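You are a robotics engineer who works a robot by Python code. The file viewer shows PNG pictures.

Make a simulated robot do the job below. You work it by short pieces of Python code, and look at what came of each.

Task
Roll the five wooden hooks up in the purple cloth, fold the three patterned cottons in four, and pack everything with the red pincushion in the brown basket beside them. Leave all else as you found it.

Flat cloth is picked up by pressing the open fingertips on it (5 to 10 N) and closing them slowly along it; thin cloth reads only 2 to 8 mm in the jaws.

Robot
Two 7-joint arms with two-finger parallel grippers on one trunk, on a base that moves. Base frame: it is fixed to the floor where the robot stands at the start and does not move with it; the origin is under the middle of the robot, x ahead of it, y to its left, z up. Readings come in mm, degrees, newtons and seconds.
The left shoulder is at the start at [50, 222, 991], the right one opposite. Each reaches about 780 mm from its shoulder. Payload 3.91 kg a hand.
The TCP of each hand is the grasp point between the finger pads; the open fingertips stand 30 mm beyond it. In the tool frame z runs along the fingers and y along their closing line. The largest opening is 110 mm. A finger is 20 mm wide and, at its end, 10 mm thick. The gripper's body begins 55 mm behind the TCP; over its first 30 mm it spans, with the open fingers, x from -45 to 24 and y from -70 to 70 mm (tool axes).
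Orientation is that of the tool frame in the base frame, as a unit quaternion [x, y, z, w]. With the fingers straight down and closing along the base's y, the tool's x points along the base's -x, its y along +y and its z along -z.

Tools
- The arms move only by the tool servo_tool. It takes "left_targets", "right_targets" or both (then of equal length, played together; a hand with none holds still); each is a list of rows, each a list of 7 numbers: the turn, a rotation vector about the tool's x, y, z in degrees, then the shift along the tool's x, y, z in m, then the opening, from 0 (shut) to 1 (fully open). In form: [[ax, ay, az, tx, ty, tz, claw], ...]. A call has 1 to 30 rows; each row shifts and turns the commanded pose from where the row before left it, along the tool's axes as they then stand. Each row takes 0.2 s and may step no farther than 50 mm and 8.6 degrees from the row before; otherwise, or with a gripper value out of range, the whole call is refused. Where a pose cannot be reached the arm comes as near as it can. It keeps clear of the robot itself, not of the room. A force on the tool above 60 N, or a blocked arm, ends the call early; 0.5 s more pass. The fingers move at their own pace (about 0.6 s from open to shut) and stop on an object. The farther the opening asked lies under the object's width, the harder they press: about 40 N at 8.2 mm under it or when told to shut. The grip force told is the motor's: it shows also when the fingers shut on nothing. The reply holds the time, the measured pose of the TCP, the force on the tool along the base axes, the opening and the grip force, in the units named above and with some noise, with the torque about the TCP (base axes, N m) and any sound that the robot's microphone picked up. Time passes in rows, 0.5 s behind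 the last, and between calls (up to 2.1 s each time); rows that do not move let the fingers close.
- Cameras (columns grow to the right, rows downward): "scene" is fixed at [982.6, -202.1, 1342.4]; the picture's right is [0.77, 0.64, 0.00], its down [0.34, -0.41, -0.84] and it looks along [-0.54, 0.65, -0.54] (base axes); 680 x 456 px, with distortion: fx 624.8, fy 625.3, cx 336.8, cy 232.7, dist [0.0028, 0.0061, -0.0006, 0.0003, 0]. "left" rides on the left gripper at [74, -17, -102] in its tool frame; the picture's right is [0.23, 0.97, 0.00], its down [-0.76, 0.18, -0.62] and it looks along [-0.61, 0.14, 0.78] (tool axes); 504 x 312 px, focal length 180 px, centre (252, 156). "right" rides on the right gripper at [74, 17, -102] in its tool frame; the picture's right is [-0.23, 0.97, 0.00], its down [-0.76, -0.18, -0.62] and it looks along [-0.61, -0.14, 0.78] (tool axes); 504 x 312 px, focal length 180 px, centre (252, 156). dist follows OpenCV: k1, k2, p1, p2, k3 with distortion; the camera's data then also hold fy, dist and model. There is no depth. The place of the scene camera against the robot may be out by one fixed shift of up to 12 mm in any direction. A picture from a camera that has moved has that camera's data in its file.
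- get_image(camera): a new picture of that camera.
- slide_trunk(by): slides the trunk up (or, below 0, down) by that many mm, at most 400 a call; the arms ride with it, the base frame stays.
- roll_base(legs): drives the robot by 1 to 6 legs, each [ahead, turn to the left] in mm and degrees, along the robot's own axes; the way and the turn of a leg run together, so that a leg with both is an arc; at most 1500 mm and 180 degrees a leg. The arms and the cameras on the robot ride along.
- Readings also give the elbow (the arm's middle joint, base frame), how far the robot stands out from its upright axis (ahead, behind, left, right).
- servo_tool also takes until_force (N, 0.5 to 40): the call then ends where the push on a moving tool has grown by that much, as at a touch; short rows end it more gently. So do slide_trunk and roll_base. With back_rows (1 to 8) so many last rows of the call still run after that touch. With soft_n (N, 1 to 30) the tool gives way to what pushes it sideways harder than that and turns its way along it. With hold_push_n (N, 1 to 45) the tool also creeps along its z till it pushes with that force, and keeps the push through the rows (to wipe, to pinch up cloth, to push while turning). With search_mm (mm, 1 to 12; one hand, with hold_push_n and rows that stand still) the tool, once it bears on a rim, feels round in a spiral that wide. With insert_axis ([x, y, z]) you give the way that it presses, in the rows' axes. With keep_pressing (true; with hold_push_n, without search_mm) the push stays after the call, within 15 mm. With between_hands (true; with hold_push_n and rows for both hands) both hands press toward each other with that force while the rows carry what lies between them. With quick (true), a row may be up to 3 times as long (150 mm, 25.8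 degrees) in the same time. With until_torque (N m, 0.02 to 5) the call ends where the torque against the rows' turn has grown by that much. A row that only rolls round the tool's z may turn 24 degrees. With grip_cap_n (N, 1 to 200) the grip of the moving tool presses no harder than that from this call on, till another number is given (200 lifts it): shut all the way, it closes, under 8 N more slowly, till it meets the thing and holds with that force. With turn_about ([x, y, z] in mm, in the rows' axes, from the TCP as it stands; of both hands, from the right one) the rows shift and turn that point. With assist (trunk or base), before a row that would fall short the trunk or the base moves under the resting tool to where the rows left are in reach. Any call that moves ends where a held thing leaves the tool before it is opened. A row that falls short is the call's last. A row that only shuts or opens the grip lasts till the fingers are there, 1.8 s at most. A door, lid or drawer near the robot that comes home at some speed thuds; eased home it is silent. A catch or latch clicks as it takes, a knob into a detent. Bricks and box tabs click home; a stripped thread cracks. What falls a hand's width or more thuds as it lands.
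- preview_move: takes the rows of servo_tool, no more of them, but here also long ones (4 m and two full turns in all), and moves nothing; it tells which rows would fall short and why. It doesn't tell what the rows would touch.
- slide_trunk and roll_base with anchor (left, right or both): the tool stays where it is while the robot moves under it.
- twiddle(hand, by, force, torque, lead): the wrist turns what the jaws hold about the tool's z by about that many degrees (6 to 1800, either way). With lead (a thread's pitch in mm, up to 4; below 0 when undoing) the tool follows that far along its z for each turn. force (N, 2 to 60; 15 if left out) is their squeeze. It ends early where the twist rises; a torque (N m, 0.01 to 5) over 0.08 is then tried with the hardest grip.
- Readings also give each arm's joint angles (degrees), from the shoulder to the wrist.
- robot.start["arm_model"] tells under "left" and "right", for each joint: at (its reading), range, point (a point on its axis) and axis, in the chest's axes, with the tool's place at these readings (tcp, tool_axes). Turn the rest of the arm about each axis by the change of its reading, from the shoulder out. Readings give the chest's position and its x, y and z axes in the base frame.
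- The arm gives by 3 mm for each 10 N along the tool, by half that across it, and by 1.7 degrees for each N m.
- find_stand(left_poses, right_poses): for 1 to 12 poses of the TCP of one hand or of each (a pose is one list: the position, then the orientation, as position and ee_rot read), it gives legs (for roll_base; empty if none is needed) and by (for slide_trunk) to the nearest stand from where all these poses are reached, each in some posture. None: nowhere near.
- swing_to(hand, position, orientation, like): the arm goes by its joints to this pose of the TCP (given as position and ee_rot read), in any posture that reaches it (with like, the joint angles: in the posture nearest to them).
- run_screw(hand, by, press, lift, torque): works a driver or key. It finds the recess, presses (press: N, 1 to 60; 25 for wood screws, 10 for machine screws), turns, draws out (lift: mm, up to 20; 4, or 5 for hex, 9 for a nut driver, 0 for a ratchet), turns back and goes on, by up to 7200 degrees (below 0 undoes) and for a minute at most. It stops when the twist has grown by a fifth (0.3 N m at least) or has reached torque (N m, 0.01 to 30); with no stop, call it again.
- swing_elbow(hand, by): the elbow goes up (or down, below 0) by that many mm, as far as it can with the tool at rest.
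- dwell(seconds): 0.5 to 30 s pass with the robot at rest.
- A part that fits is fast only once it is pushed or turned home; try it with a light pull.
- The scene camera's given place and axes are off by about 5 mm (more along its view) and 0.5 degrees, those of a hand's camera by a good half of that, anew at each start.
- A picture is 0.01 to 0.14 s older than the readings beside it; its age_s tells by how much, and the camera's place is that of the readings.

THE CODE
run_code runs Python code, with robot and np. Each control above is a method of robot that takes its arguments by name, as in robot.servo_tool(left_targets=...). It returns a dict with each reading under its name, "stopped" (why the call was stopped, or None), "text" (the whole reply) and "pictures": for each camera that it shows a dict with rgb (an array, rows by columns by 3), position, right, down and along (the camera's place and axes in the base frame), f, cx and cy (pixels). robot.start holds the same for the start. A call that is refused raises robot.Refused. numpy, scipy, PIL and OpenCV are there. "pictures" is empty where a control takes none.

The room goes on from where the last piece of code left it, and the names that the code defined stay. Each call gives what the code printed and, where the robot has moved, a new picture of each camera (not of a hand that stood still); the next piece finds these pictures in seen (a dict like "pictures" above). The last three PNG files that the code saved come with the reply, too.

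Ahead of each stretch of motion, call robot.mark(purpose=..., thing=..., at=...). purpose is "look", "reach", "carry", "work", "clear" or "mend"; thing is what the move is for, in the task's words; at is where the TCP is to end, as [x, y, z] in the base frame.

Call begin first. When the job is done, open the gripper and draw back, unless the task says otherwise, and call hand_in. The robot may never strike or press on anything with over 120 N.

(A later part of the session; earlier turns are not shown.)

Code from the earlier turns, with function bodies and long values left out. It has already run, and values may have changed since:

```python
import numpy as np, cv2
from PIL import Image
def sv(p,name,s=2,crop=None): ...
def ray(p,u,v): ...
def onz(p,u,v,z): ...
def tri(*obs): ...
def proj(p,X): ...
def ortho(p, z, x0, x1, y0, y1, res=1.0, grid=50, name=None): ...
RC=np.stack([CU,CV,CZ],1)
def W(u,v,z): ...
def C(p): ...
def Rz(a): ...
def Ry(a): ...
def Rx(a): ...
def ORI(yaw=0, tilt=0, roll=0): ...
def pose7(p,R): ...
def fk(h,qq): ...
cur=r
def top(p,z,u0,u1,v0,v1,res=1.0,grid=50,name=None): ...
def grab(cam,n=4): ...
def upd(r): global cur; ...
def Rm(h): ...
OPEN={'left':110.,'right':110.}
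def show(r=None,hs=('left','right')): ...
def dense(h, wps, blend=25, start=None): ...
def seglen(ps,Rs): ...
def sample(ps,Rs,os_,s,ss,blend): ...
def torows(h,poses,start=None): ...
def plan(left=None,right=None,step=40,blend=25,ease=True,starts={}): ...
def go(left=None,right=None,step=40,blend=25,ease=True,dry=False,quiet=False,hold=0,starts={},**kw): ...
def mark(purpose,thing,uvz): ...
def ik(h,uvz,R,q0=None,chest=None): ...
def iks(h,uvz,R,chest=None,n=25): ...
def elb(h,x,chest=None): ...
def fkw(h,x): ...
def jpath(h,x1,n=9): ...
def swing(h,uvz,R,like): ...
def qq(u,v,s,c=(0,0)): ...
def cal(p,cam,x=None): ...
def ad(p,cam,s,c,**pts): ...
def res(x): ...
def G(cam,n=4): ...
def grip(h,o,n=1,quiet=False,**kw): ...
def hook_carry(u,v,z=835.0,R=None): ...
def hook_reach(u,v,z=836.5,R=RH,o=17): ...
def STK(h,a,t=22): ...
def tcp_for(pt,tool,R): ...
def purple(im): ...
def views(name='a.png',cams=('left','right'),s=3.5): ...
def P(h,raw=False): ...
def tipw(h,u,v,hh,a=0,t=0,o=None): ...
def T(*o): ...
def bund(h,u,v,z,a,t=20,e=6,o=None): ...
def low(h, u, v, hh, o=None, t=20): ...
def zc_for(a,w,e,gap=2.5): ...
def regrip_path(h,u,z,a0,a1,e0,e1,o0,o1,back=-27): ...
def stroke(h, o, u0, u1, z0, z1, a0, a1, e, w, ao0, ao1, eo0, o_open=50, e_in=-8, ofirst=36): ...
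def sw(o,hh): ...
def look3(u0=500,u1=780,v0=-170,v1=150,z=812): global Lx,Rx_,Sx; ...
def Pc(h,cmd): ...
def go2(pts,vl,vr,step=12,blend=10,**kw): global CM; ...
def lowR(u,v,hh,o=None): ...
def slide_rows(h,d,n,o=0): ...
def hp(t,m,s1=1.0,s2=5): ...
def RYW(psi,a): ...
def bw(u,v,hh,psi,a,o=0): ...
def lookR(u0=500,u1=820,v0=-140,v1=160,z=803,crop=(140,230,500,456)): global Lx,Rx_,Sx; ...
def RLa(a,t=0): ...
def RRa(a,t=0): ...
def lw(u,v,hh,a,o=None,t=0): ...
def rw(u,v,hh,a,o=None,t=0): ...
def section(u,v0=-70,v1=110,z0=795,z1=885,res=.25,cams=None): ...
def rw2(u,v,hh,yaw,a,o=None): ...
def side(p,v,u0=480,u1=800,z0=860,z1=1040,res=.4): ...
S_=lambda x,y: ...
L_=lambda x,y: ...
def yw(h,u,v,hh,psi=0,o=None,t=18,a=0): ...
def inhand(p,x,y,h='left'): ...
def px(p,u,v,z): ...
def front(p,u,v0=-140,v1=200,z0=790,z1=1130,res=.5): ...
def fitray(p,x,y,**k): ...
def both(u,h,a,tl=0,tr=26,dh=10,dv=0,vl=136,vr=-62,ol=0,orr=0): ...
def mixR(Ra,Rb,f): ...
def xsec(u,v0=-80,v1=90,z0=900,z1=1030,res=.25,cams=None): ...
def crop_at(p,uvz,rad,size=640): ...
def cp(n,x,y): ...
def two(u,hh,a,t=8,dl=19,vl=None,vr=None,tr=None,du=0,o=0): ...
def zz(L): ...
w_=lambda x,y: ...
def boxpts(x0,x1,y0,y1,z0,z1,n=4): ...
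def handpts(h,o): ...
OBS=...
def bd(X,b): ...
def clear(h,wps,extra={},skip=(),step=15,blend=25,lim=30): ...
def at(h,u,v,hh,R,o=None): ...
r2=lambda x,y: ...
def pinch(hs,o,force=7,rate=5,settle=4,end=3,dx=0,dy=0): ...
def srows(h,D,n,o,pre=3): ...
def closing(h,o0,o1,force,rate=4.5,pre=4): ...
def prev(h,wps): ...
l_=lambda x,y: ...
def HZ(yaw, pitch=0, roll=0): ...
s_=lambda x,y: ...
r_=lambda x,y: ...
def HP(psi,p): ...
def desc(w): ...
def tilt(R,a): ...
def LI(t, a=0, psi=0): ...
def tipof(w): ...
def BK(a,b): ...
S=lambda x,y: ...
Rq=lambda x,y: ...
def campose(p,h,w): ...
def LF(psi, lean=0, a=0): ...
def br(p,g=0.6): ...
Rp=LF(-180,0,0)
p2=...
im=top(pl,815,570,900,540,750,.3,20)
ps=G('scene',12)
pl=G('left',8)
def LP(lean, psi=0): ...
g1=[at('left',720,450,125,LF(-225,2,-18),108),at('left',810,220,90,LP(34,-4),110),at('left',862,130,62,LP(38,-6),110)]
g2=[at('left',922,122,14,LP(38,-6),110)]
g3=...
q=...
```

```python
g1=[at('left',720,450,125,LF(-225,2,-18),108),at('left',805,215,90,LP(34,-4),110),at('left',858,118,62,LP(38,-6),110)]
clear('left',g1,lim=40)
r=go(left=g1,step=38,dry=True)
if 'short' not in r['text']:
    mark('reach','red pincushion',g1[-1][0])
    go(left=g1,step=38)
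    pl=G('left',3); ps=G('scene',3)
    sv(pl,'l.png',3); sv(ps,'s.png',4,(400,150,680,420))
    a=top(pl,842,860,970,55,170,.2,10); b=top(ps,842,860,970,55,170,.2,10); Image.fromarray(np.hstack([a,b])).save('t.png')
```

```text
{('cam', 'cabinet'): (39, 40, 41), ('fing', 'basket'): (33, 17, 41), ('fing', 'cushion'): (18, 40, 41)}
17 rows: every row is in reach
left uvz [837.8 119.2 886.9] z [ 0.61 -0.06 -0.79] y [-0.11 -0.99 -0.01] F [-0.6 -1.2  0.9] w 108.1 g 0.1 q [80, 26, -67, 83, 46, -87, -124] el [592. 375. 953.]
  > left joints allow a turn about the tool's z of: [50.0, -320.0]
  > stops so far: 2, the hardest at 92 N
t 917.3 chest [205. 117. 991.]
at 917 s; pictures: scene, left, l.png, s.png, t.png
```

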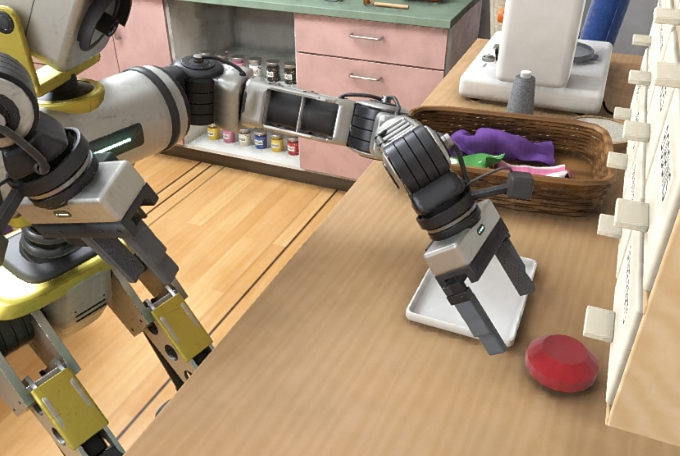

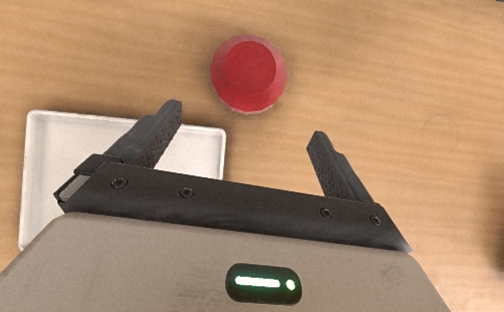

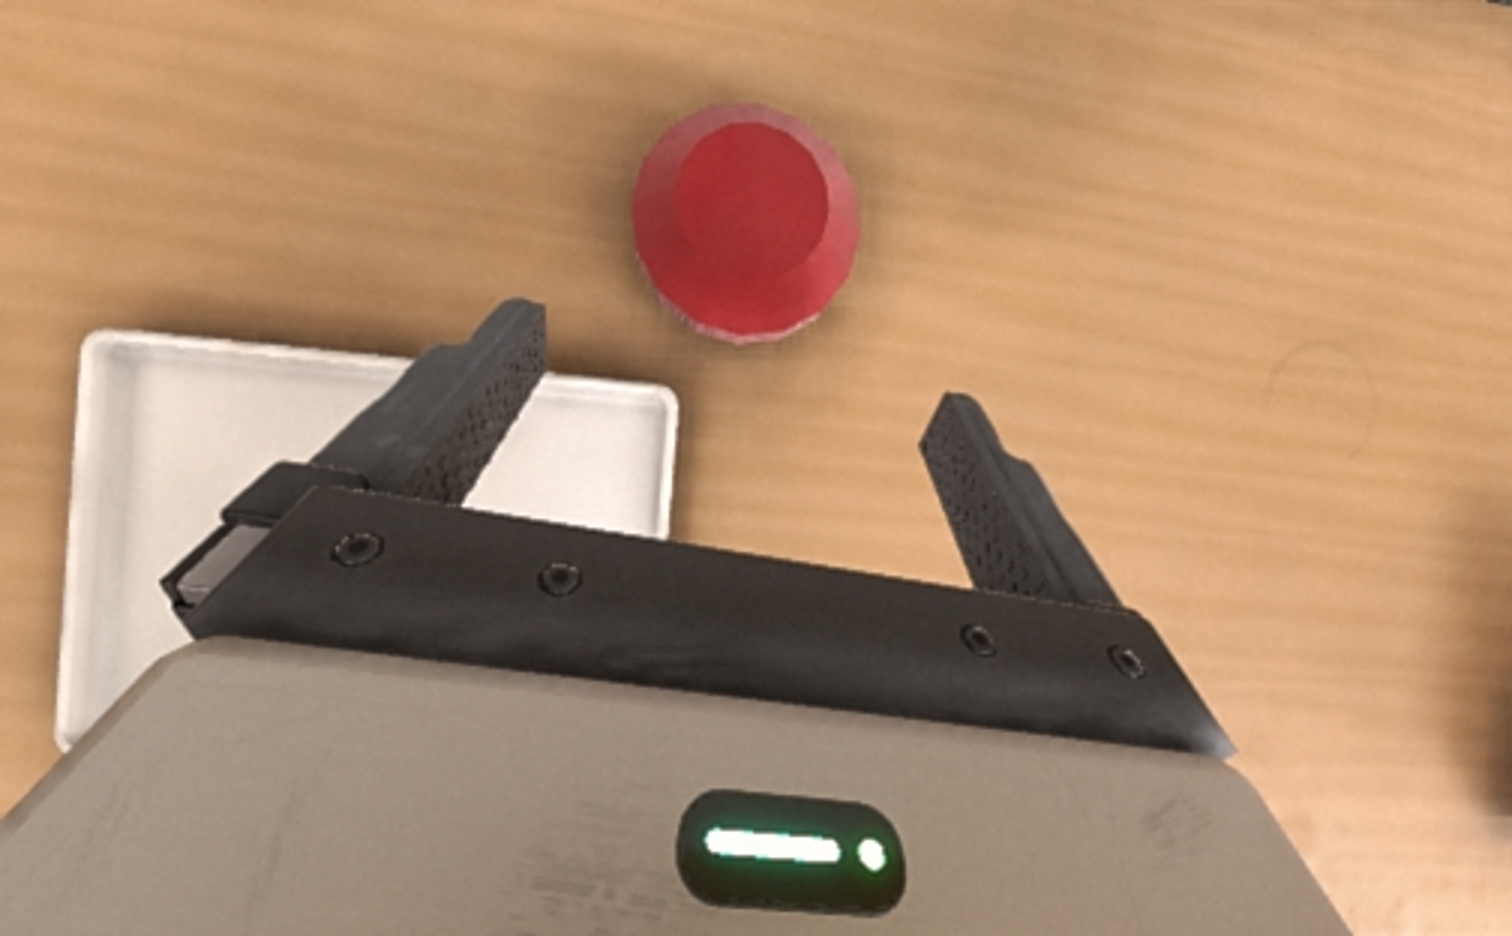

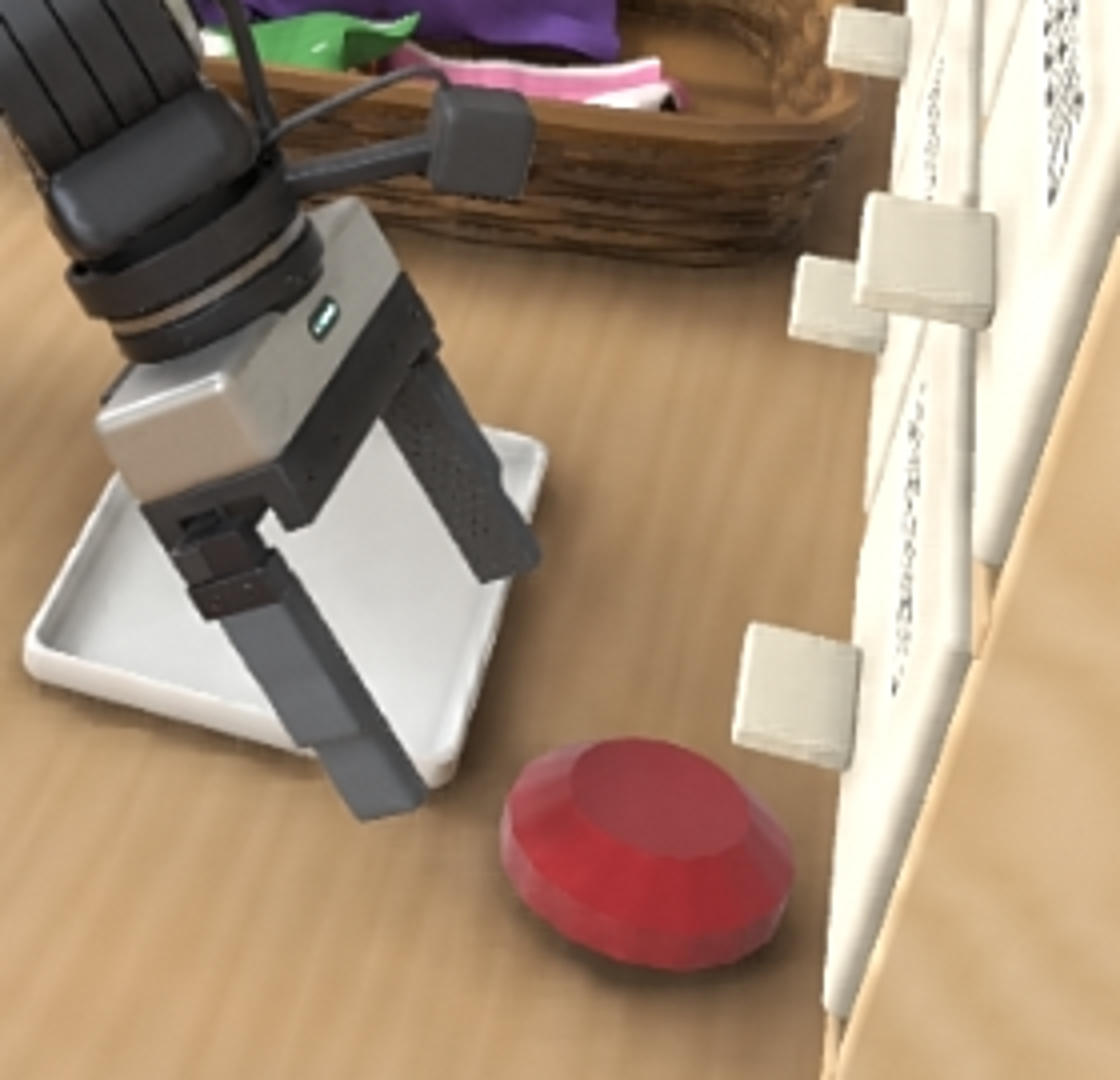

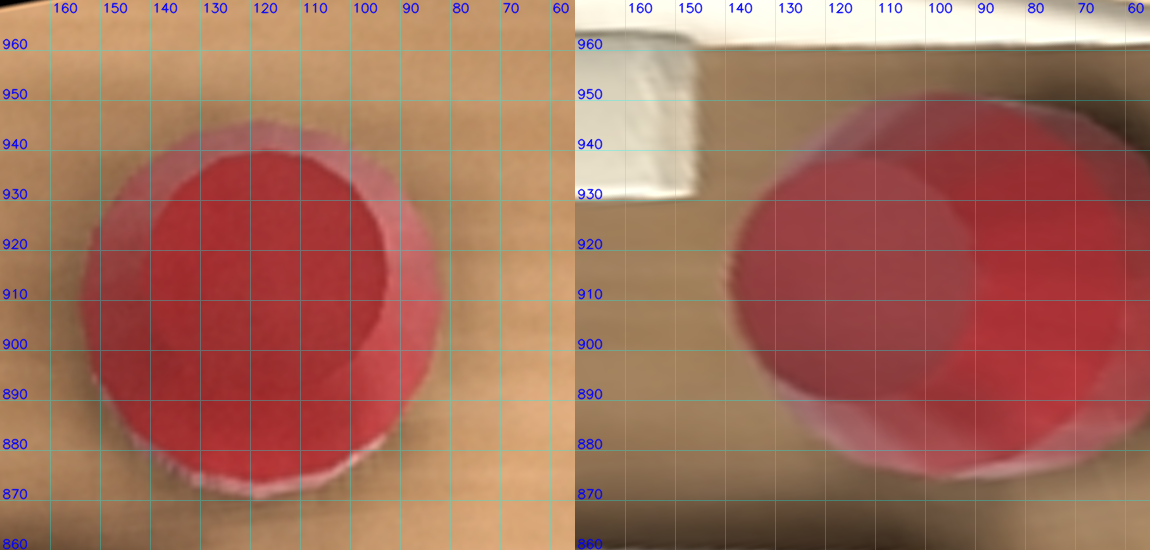

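```python
g2=[at('left',922,116.3,11,LP(38,-6),110)]
mark('reach','red pincushion',g2[-1][0])
go(left=g2,step=22)
r=upd(robot.servo_tool(left_targets=[[0,0,0,0,0,0,0.0]]*2,grip_cap_n=15)); OPEN['left']=0; show(r,('left',))
pl=G('left',1); sv(pl,'l.png',2)
```

```text
left uvz [903.6 118.5 835.7] z [ 0.61 -0.07 -0.79] y [-0.11 -0.99  0.  ] F [-0.6 -0.7  0.6] w 108.1 g 0.1 q [78, 19, -68, 62, 44, -73, -133] el [594. 342. 940.]
  > left joints allow a turn about the tool's z of: [40.0, -350.0]
  > stops so far: 2, the hardest at 92 N
t 918.8 chest [205. 117. 991.]
left uvz [903.9 118.6 835.4] z [ 0.62 -0.06 -0.78] y [-0.1 -1.   0. ] F [-0.9 -0.2  0.3] w 48.2 g 8.2 q [78, 19, -68, 62, 44, -73, -133] el [594. 341. 940.]
  > left joints allow a turn about the tool's z of: [40.0, -350.0]
  > stops so far: 2, the hardest at 92 N
t 924.5 chest [205. 117. 991.]
at 924 s; pictures: scene, left, l.png
```

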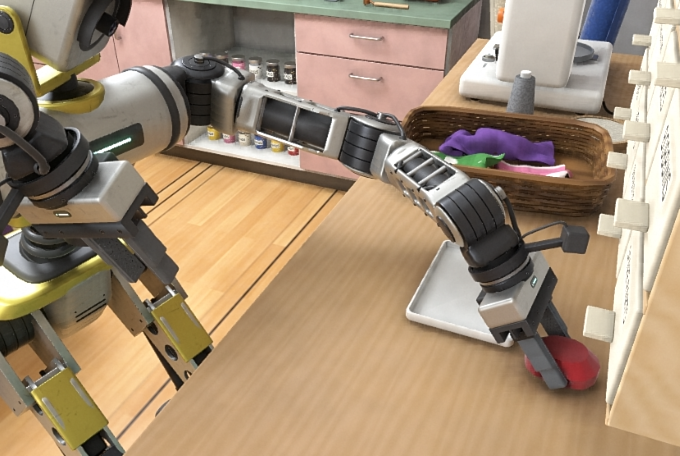

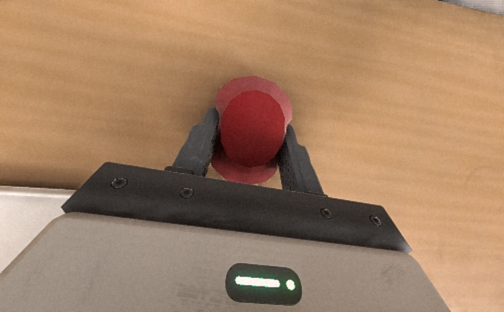

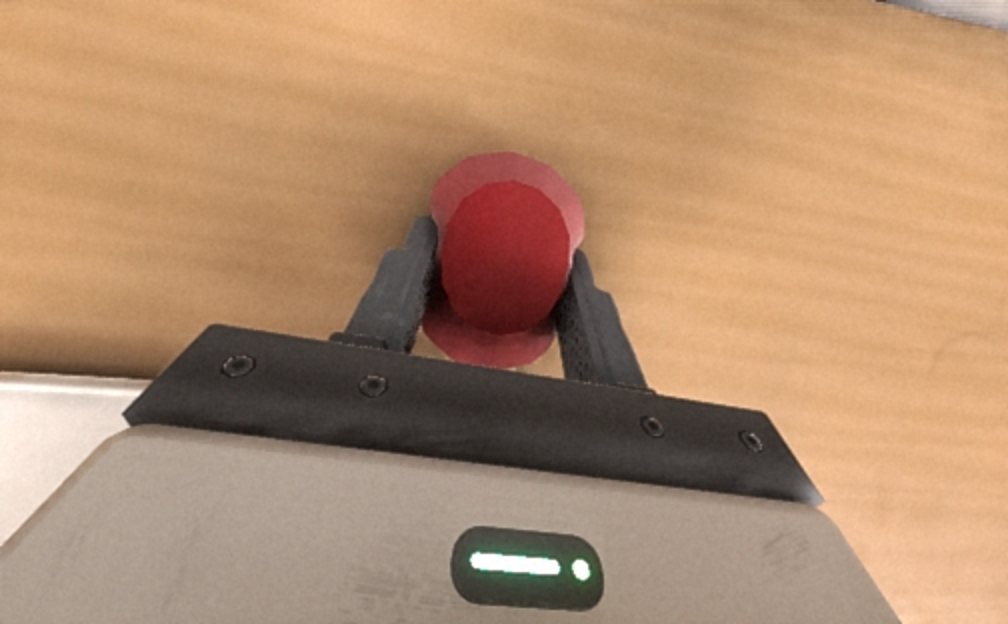

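```python
g3=[at('left',912,118,34,LP(38,-6),55),at('left',868,150,70,LP(38,-5),55),at('left',835,300,108,LP(38,2),55),at('left',826,480,112,LP(38,8),55),at('left',824,575,92,LP(38,8),55)]
OPEN['left']=52
clear('left',g3,lim=40,skip=('cushion',))
mark('carry','red pincushion, to the brown basket',g3[-1][0])
go(left=g3[:1],step=12)
if cur['left_grasp_force']>2:
    go(left=g3[1:],step=32)
pl=G('left',3); ps=G('scene',3)
sv(br(pl,.8),'l.png',3); sv(ps,'s.png',5,(390,30,640,230))
```

```text
{('cam', 'cabinet'): (22, 4, 36), ('fing', 'table'): (12, 0, 36), ('fing', 'basket'): (17, 35, 36), ('fing', 'tray'): (38, 3, 36)}
left uvz [894.2 119.9 858.6] z [ 0.61 -0.06 -0.79] y [-0.11 -0.99 -0.  ] F [-0.3 -0.1  0.1] w 54.6 g 5.5 q [80, 20, -67, 65, 46, -77, -133] el [595. 347. 949.]
  > left joints allow a turn about the tool's z of: [40.0, -350.0]
  > stops so far: 2, the hardest at 92 N
t 925.8 chest [205. 117. 991.]
left uvz [805.  572.9 914.8] z [ 0.61  0.08 -0.78] y [ 0.14 -0.99  0.  ] F [ 0.3 -2.   0.3] w 54.6 g 6.3 q [69, 83, -52, 85, 73, -70, -159] el [414. 599. 984.]
  > left joints allow a turn about the tool's z of: [10.0, -330.0]
  > stops so far: 2, the hardest at 92 N
t 929.6 chest [205. 117. 991.]
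at 930 s; pictures: scene, left, l.png, s.png
```

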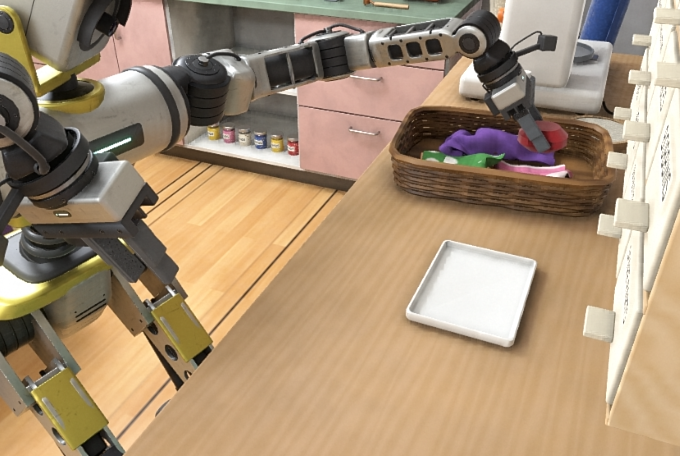

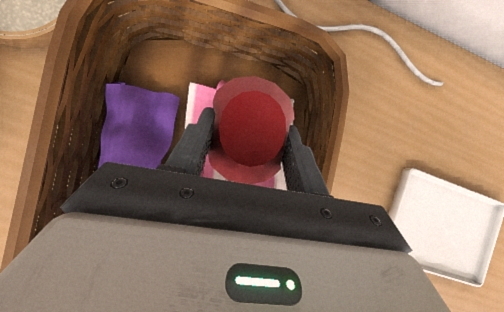

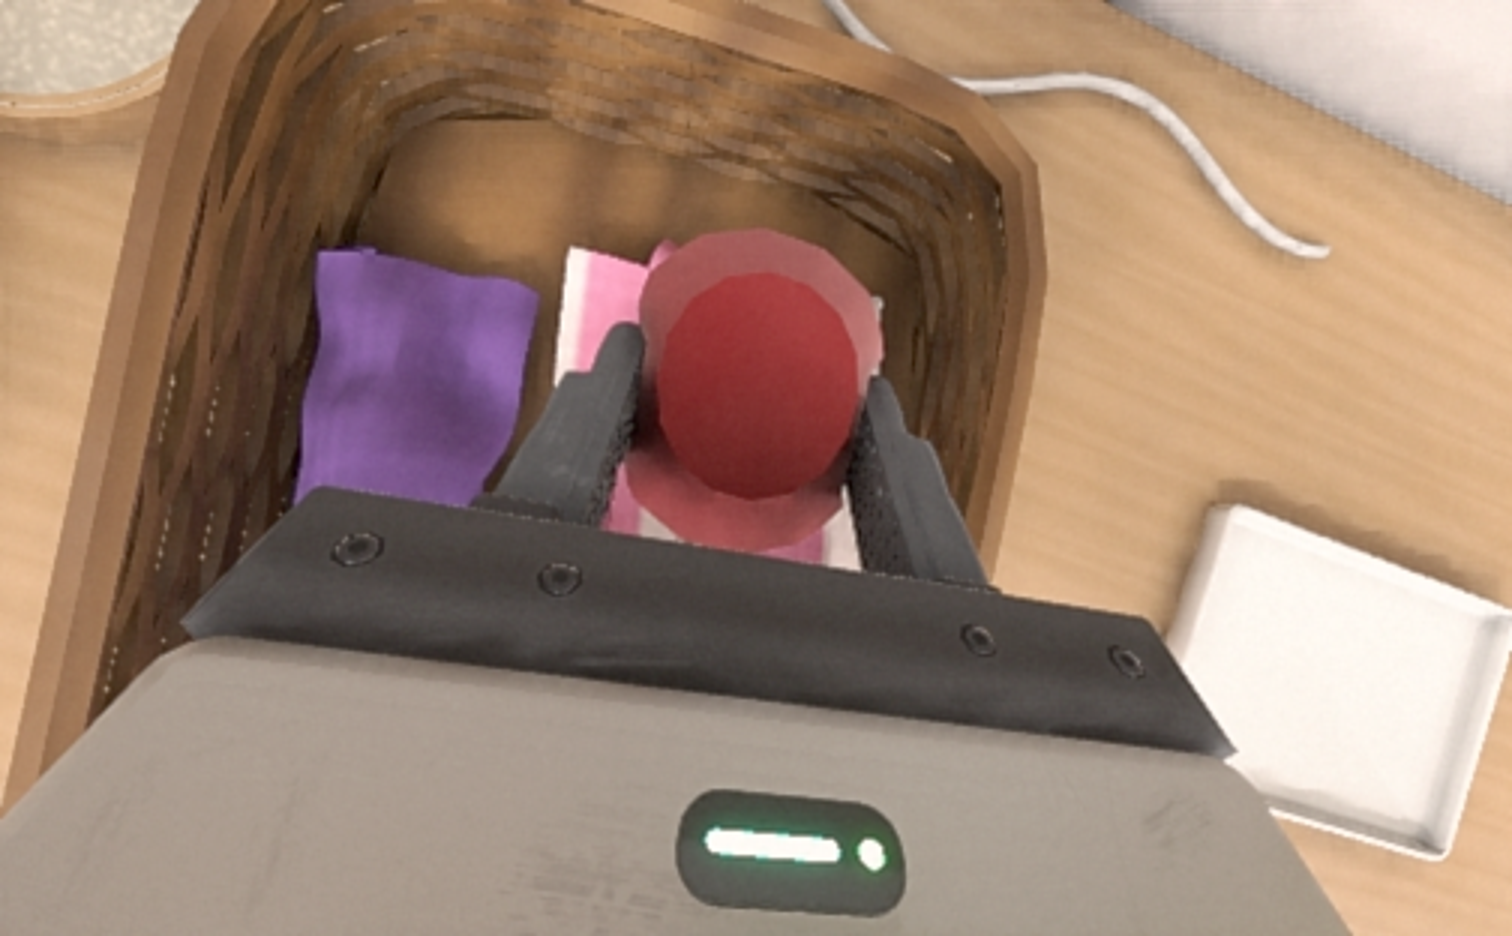

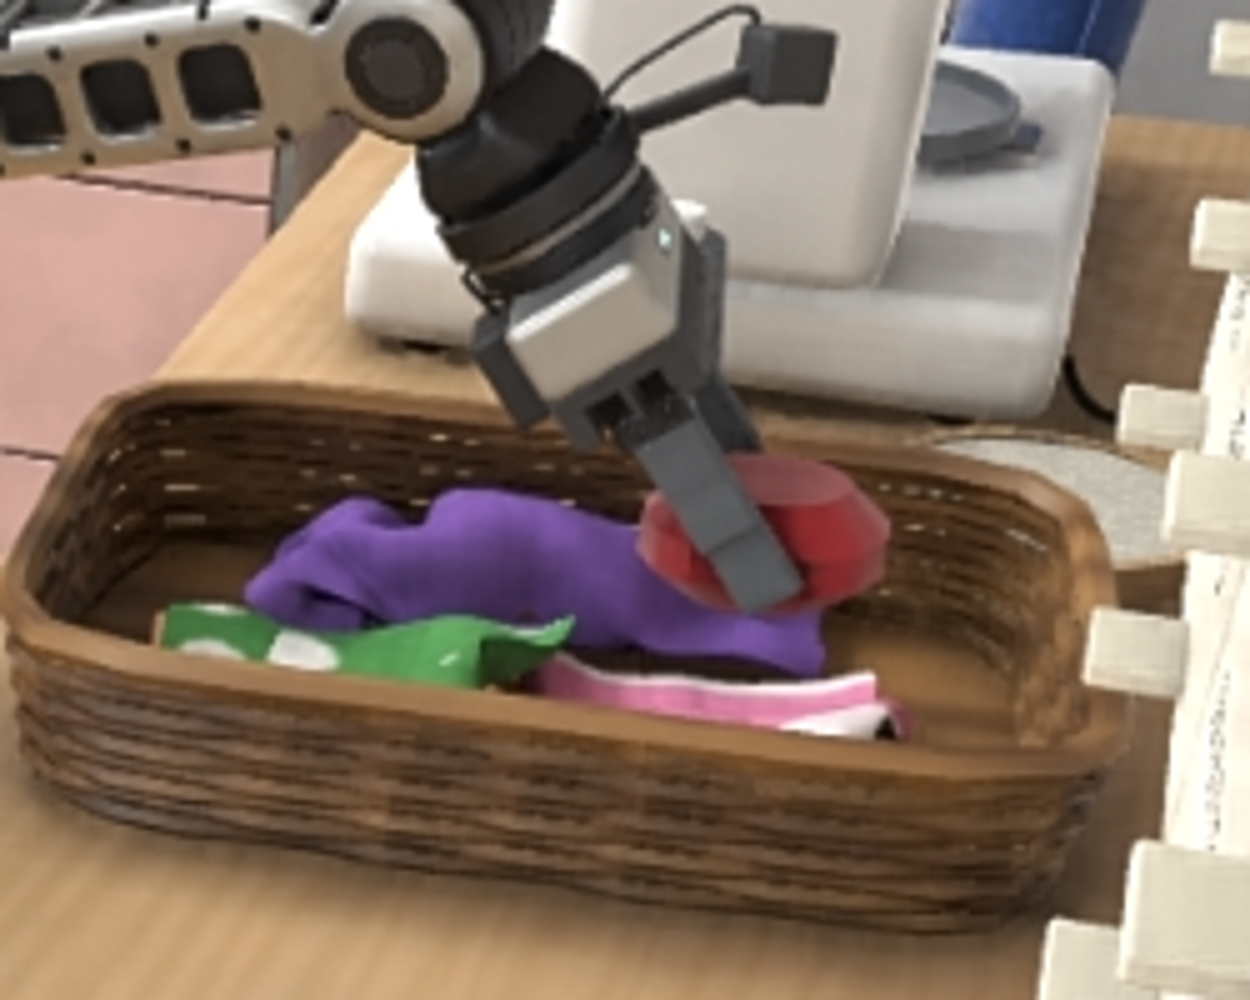

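```python
pl = robot.get_image(camera='left')['pictures']['left']
ps = robot.get_image(camera='scene')['pictures']['scene']
from PIL import Image
Image.fromarray(pl['rgb']).resize((1512,936), Image.LANCZOS).save('l.png')
Image.fromarray(ps['rgb']).resize((1700,1140), Image.LANCZOS).save('s.png')
```

```text
at 930 s; pictures: l.png, s.png
```

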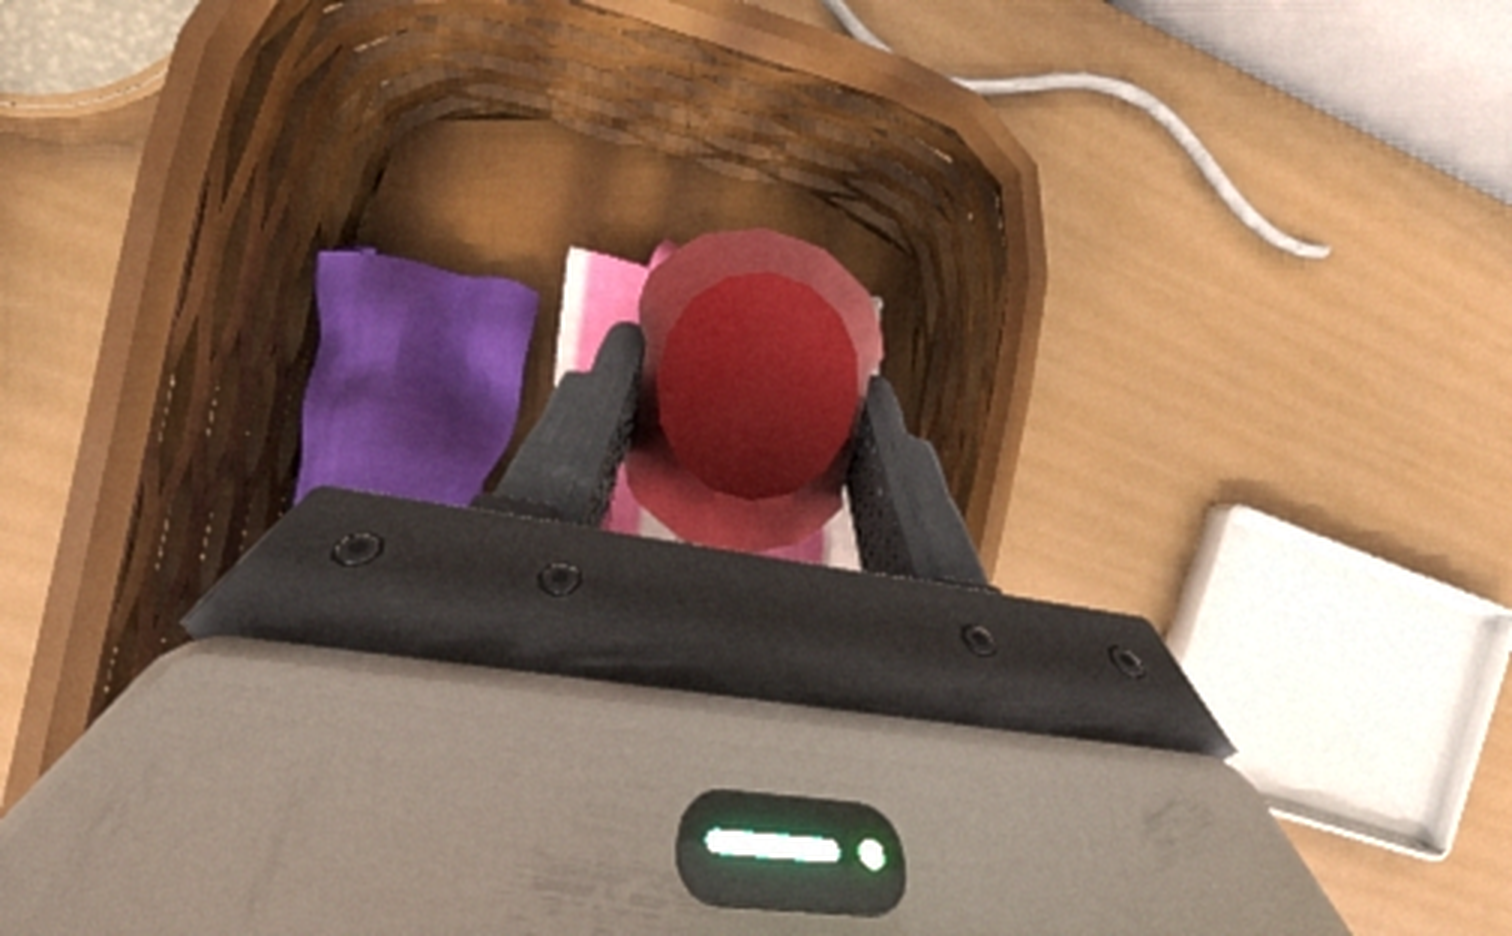

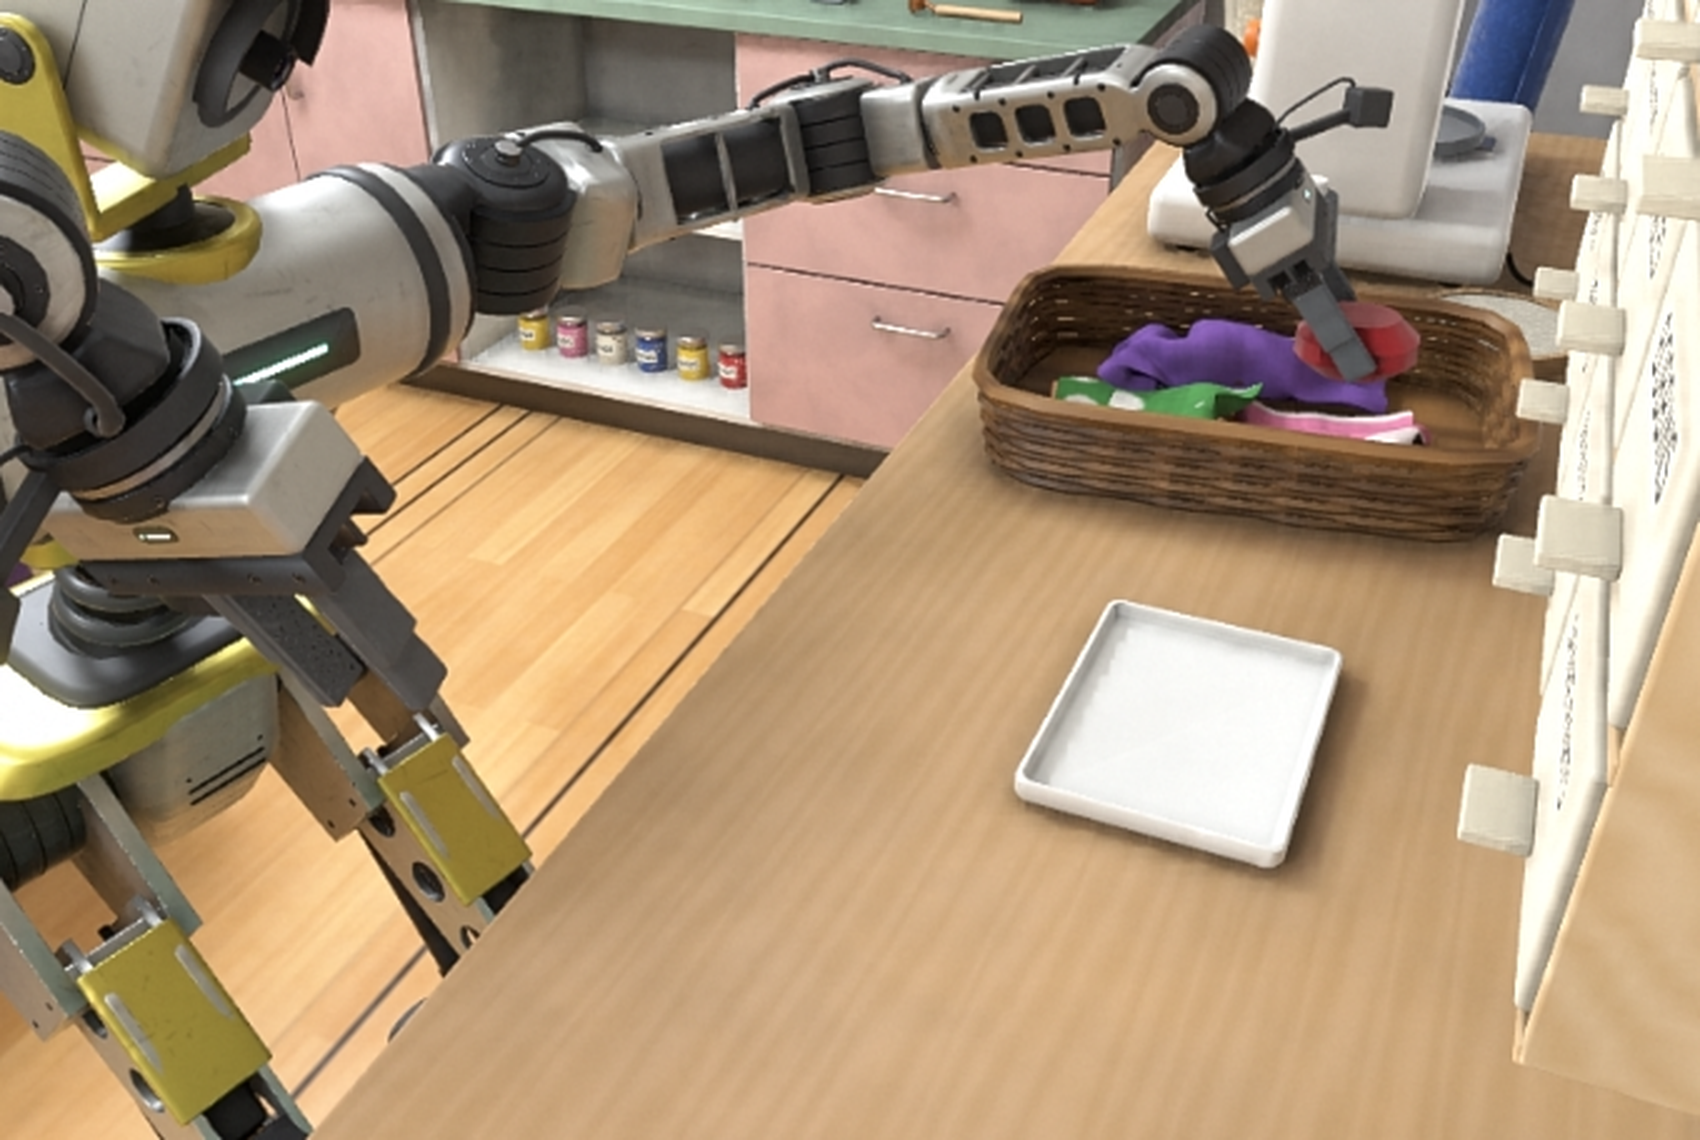

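```python
tgt=at('left',822,580,27,LP(38,8),55)
mark('carry','red pincushion',tgt[0])
r=go(left=[tgt],step=12)
pl=G('left'); sv(pl,'l.png',3)
ps=G('scene'); sv(ps,'s.png',6,(370,60,640,230))
```

```text
left uvz [804.  577.  851.5] z [ 0.6   0.09 -0.79] y [ 0.14 -0.99 -0.  ] F [ 1.3 -1.3  1.2] w 54.6 g 6.2 q [61, 85, -57, 86, 73, -60, -156] el [404. 603. 981.]
  > left joints allow a turn about the tool's z of: [10.0, -320.0]
  > stops so far: 2, the hardest at 92 N
t 931.3 chest [205. 117. 991.]
at 931 s; pictures: scene, left, l.png, s.png
```

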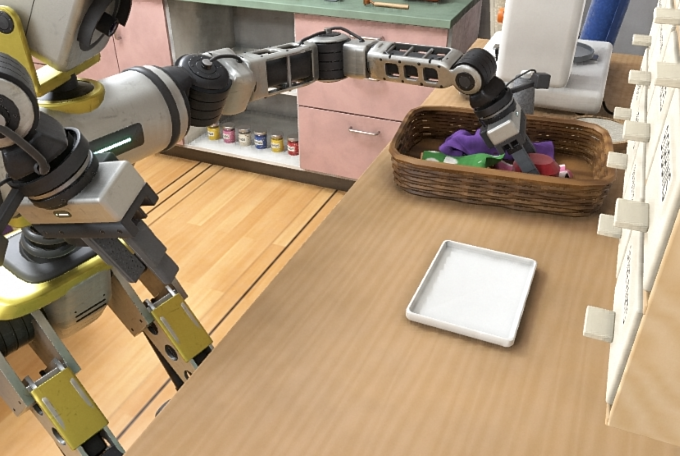

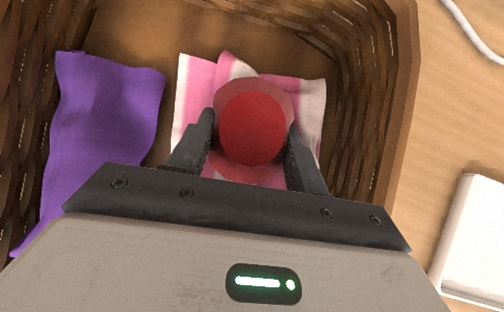

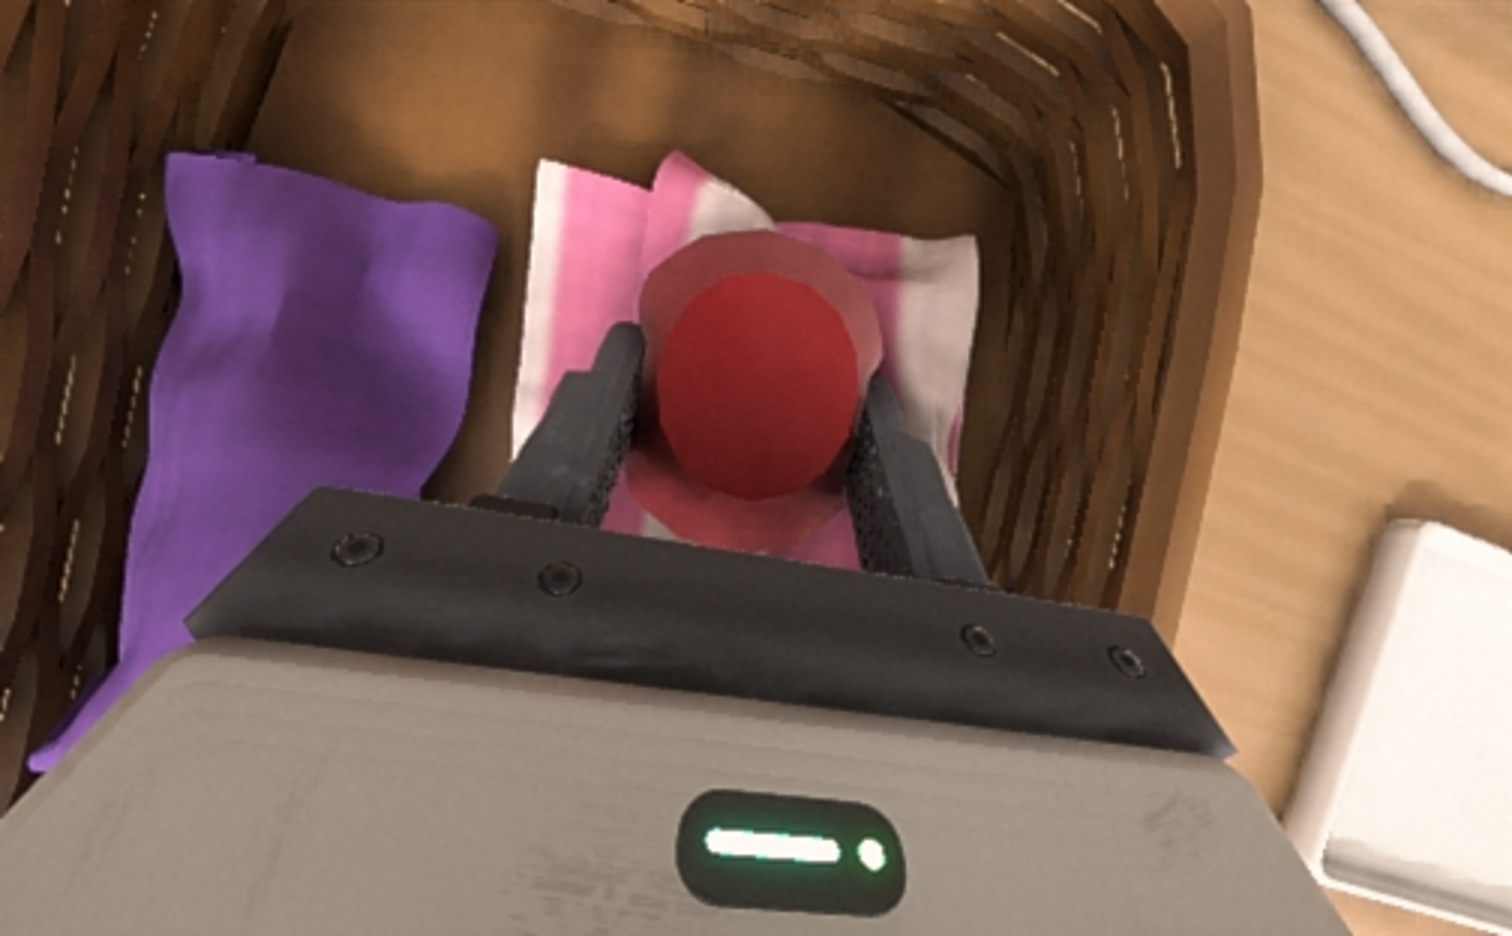

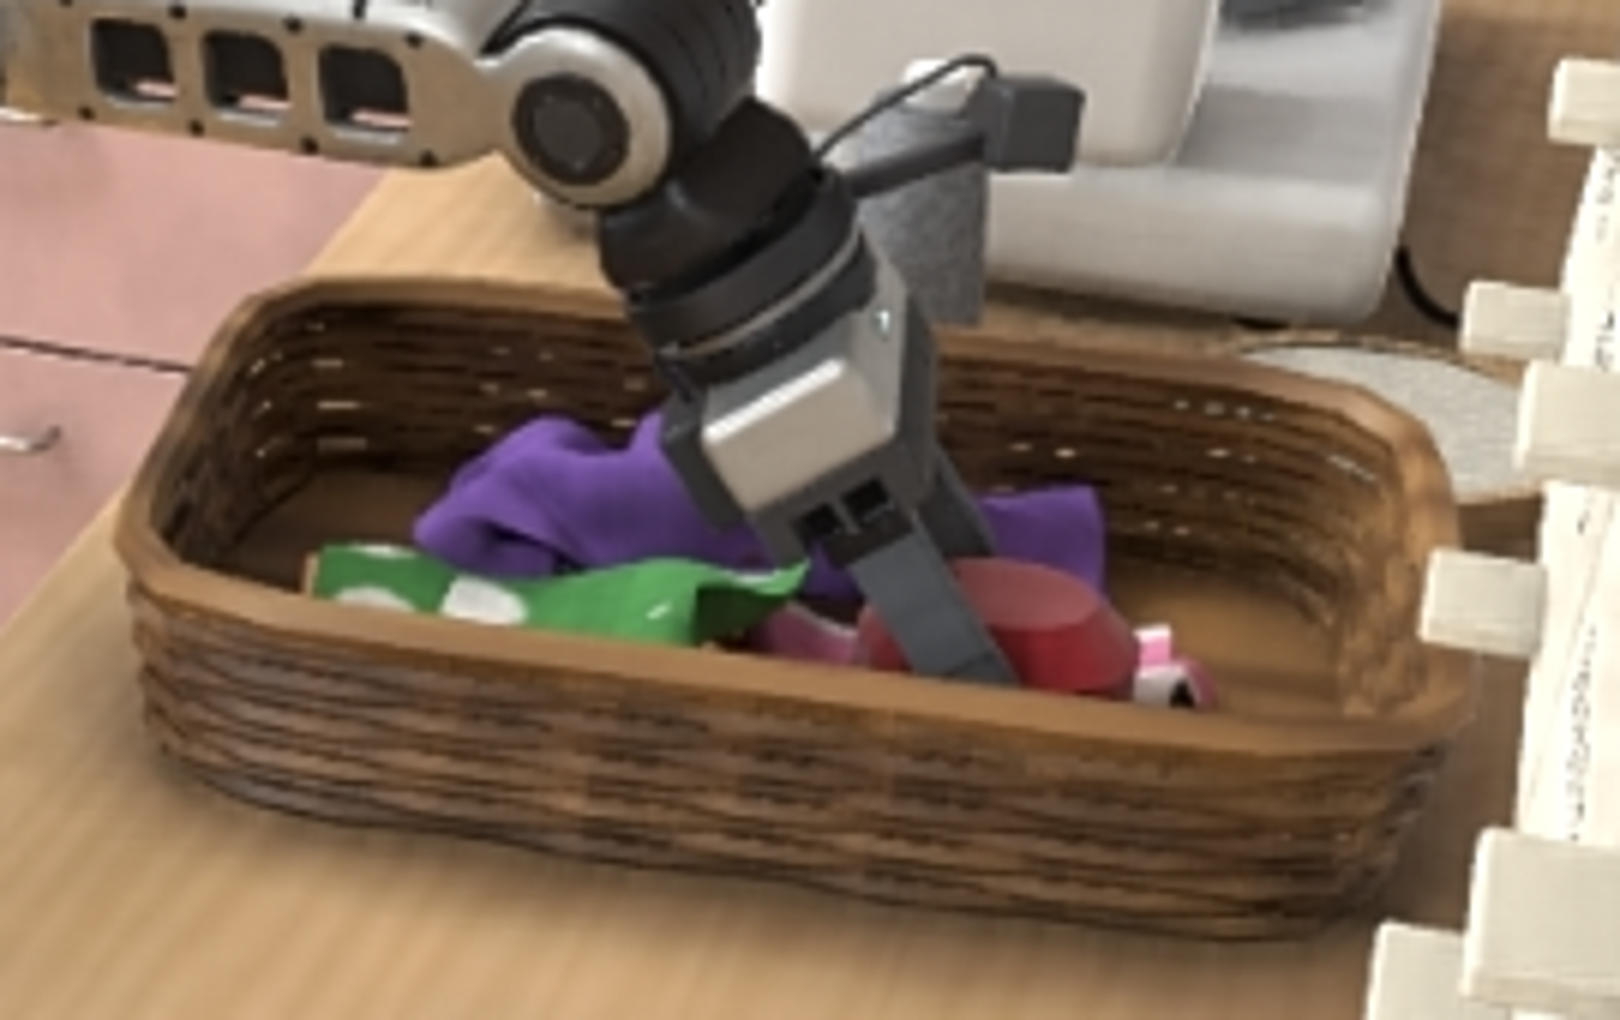

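```python
end=at('left',760,572,125,LP(30,8),100)
mark('clear','red pincushion',end[0])
r=go(left=[at('left',822,580,26,LP(38,8),92)],step=12,hold=1,quiet=True)
r=go(left=[at('left',808,578,70,LP(38,8),92),end],step=25)
pl=G('left'); sv(pl,'l.png',3)
ps=G('scene'); sv(ps,'s.png',6,(370,60,640,230))
```

```text
left uvz [744.3 569.4 951.5] z [ 0.5   0.07 -0.87] y [ 0.14 -0.99 -0.  ] F [ 1.5 -1.6  1.1] w 98.6 g 0.3 q [71, 88, -46, 91, 78, -87, -159] el [393. 608. 996.]
  > left joints allow a turn about the tool's z of: [10.0, -330.0]
  > stops so far: 2, the hardest at 92 N
t 933.5 chest [205. 117. 991.]
at 933 s; pictures: scene, left, l.png, s.png
```

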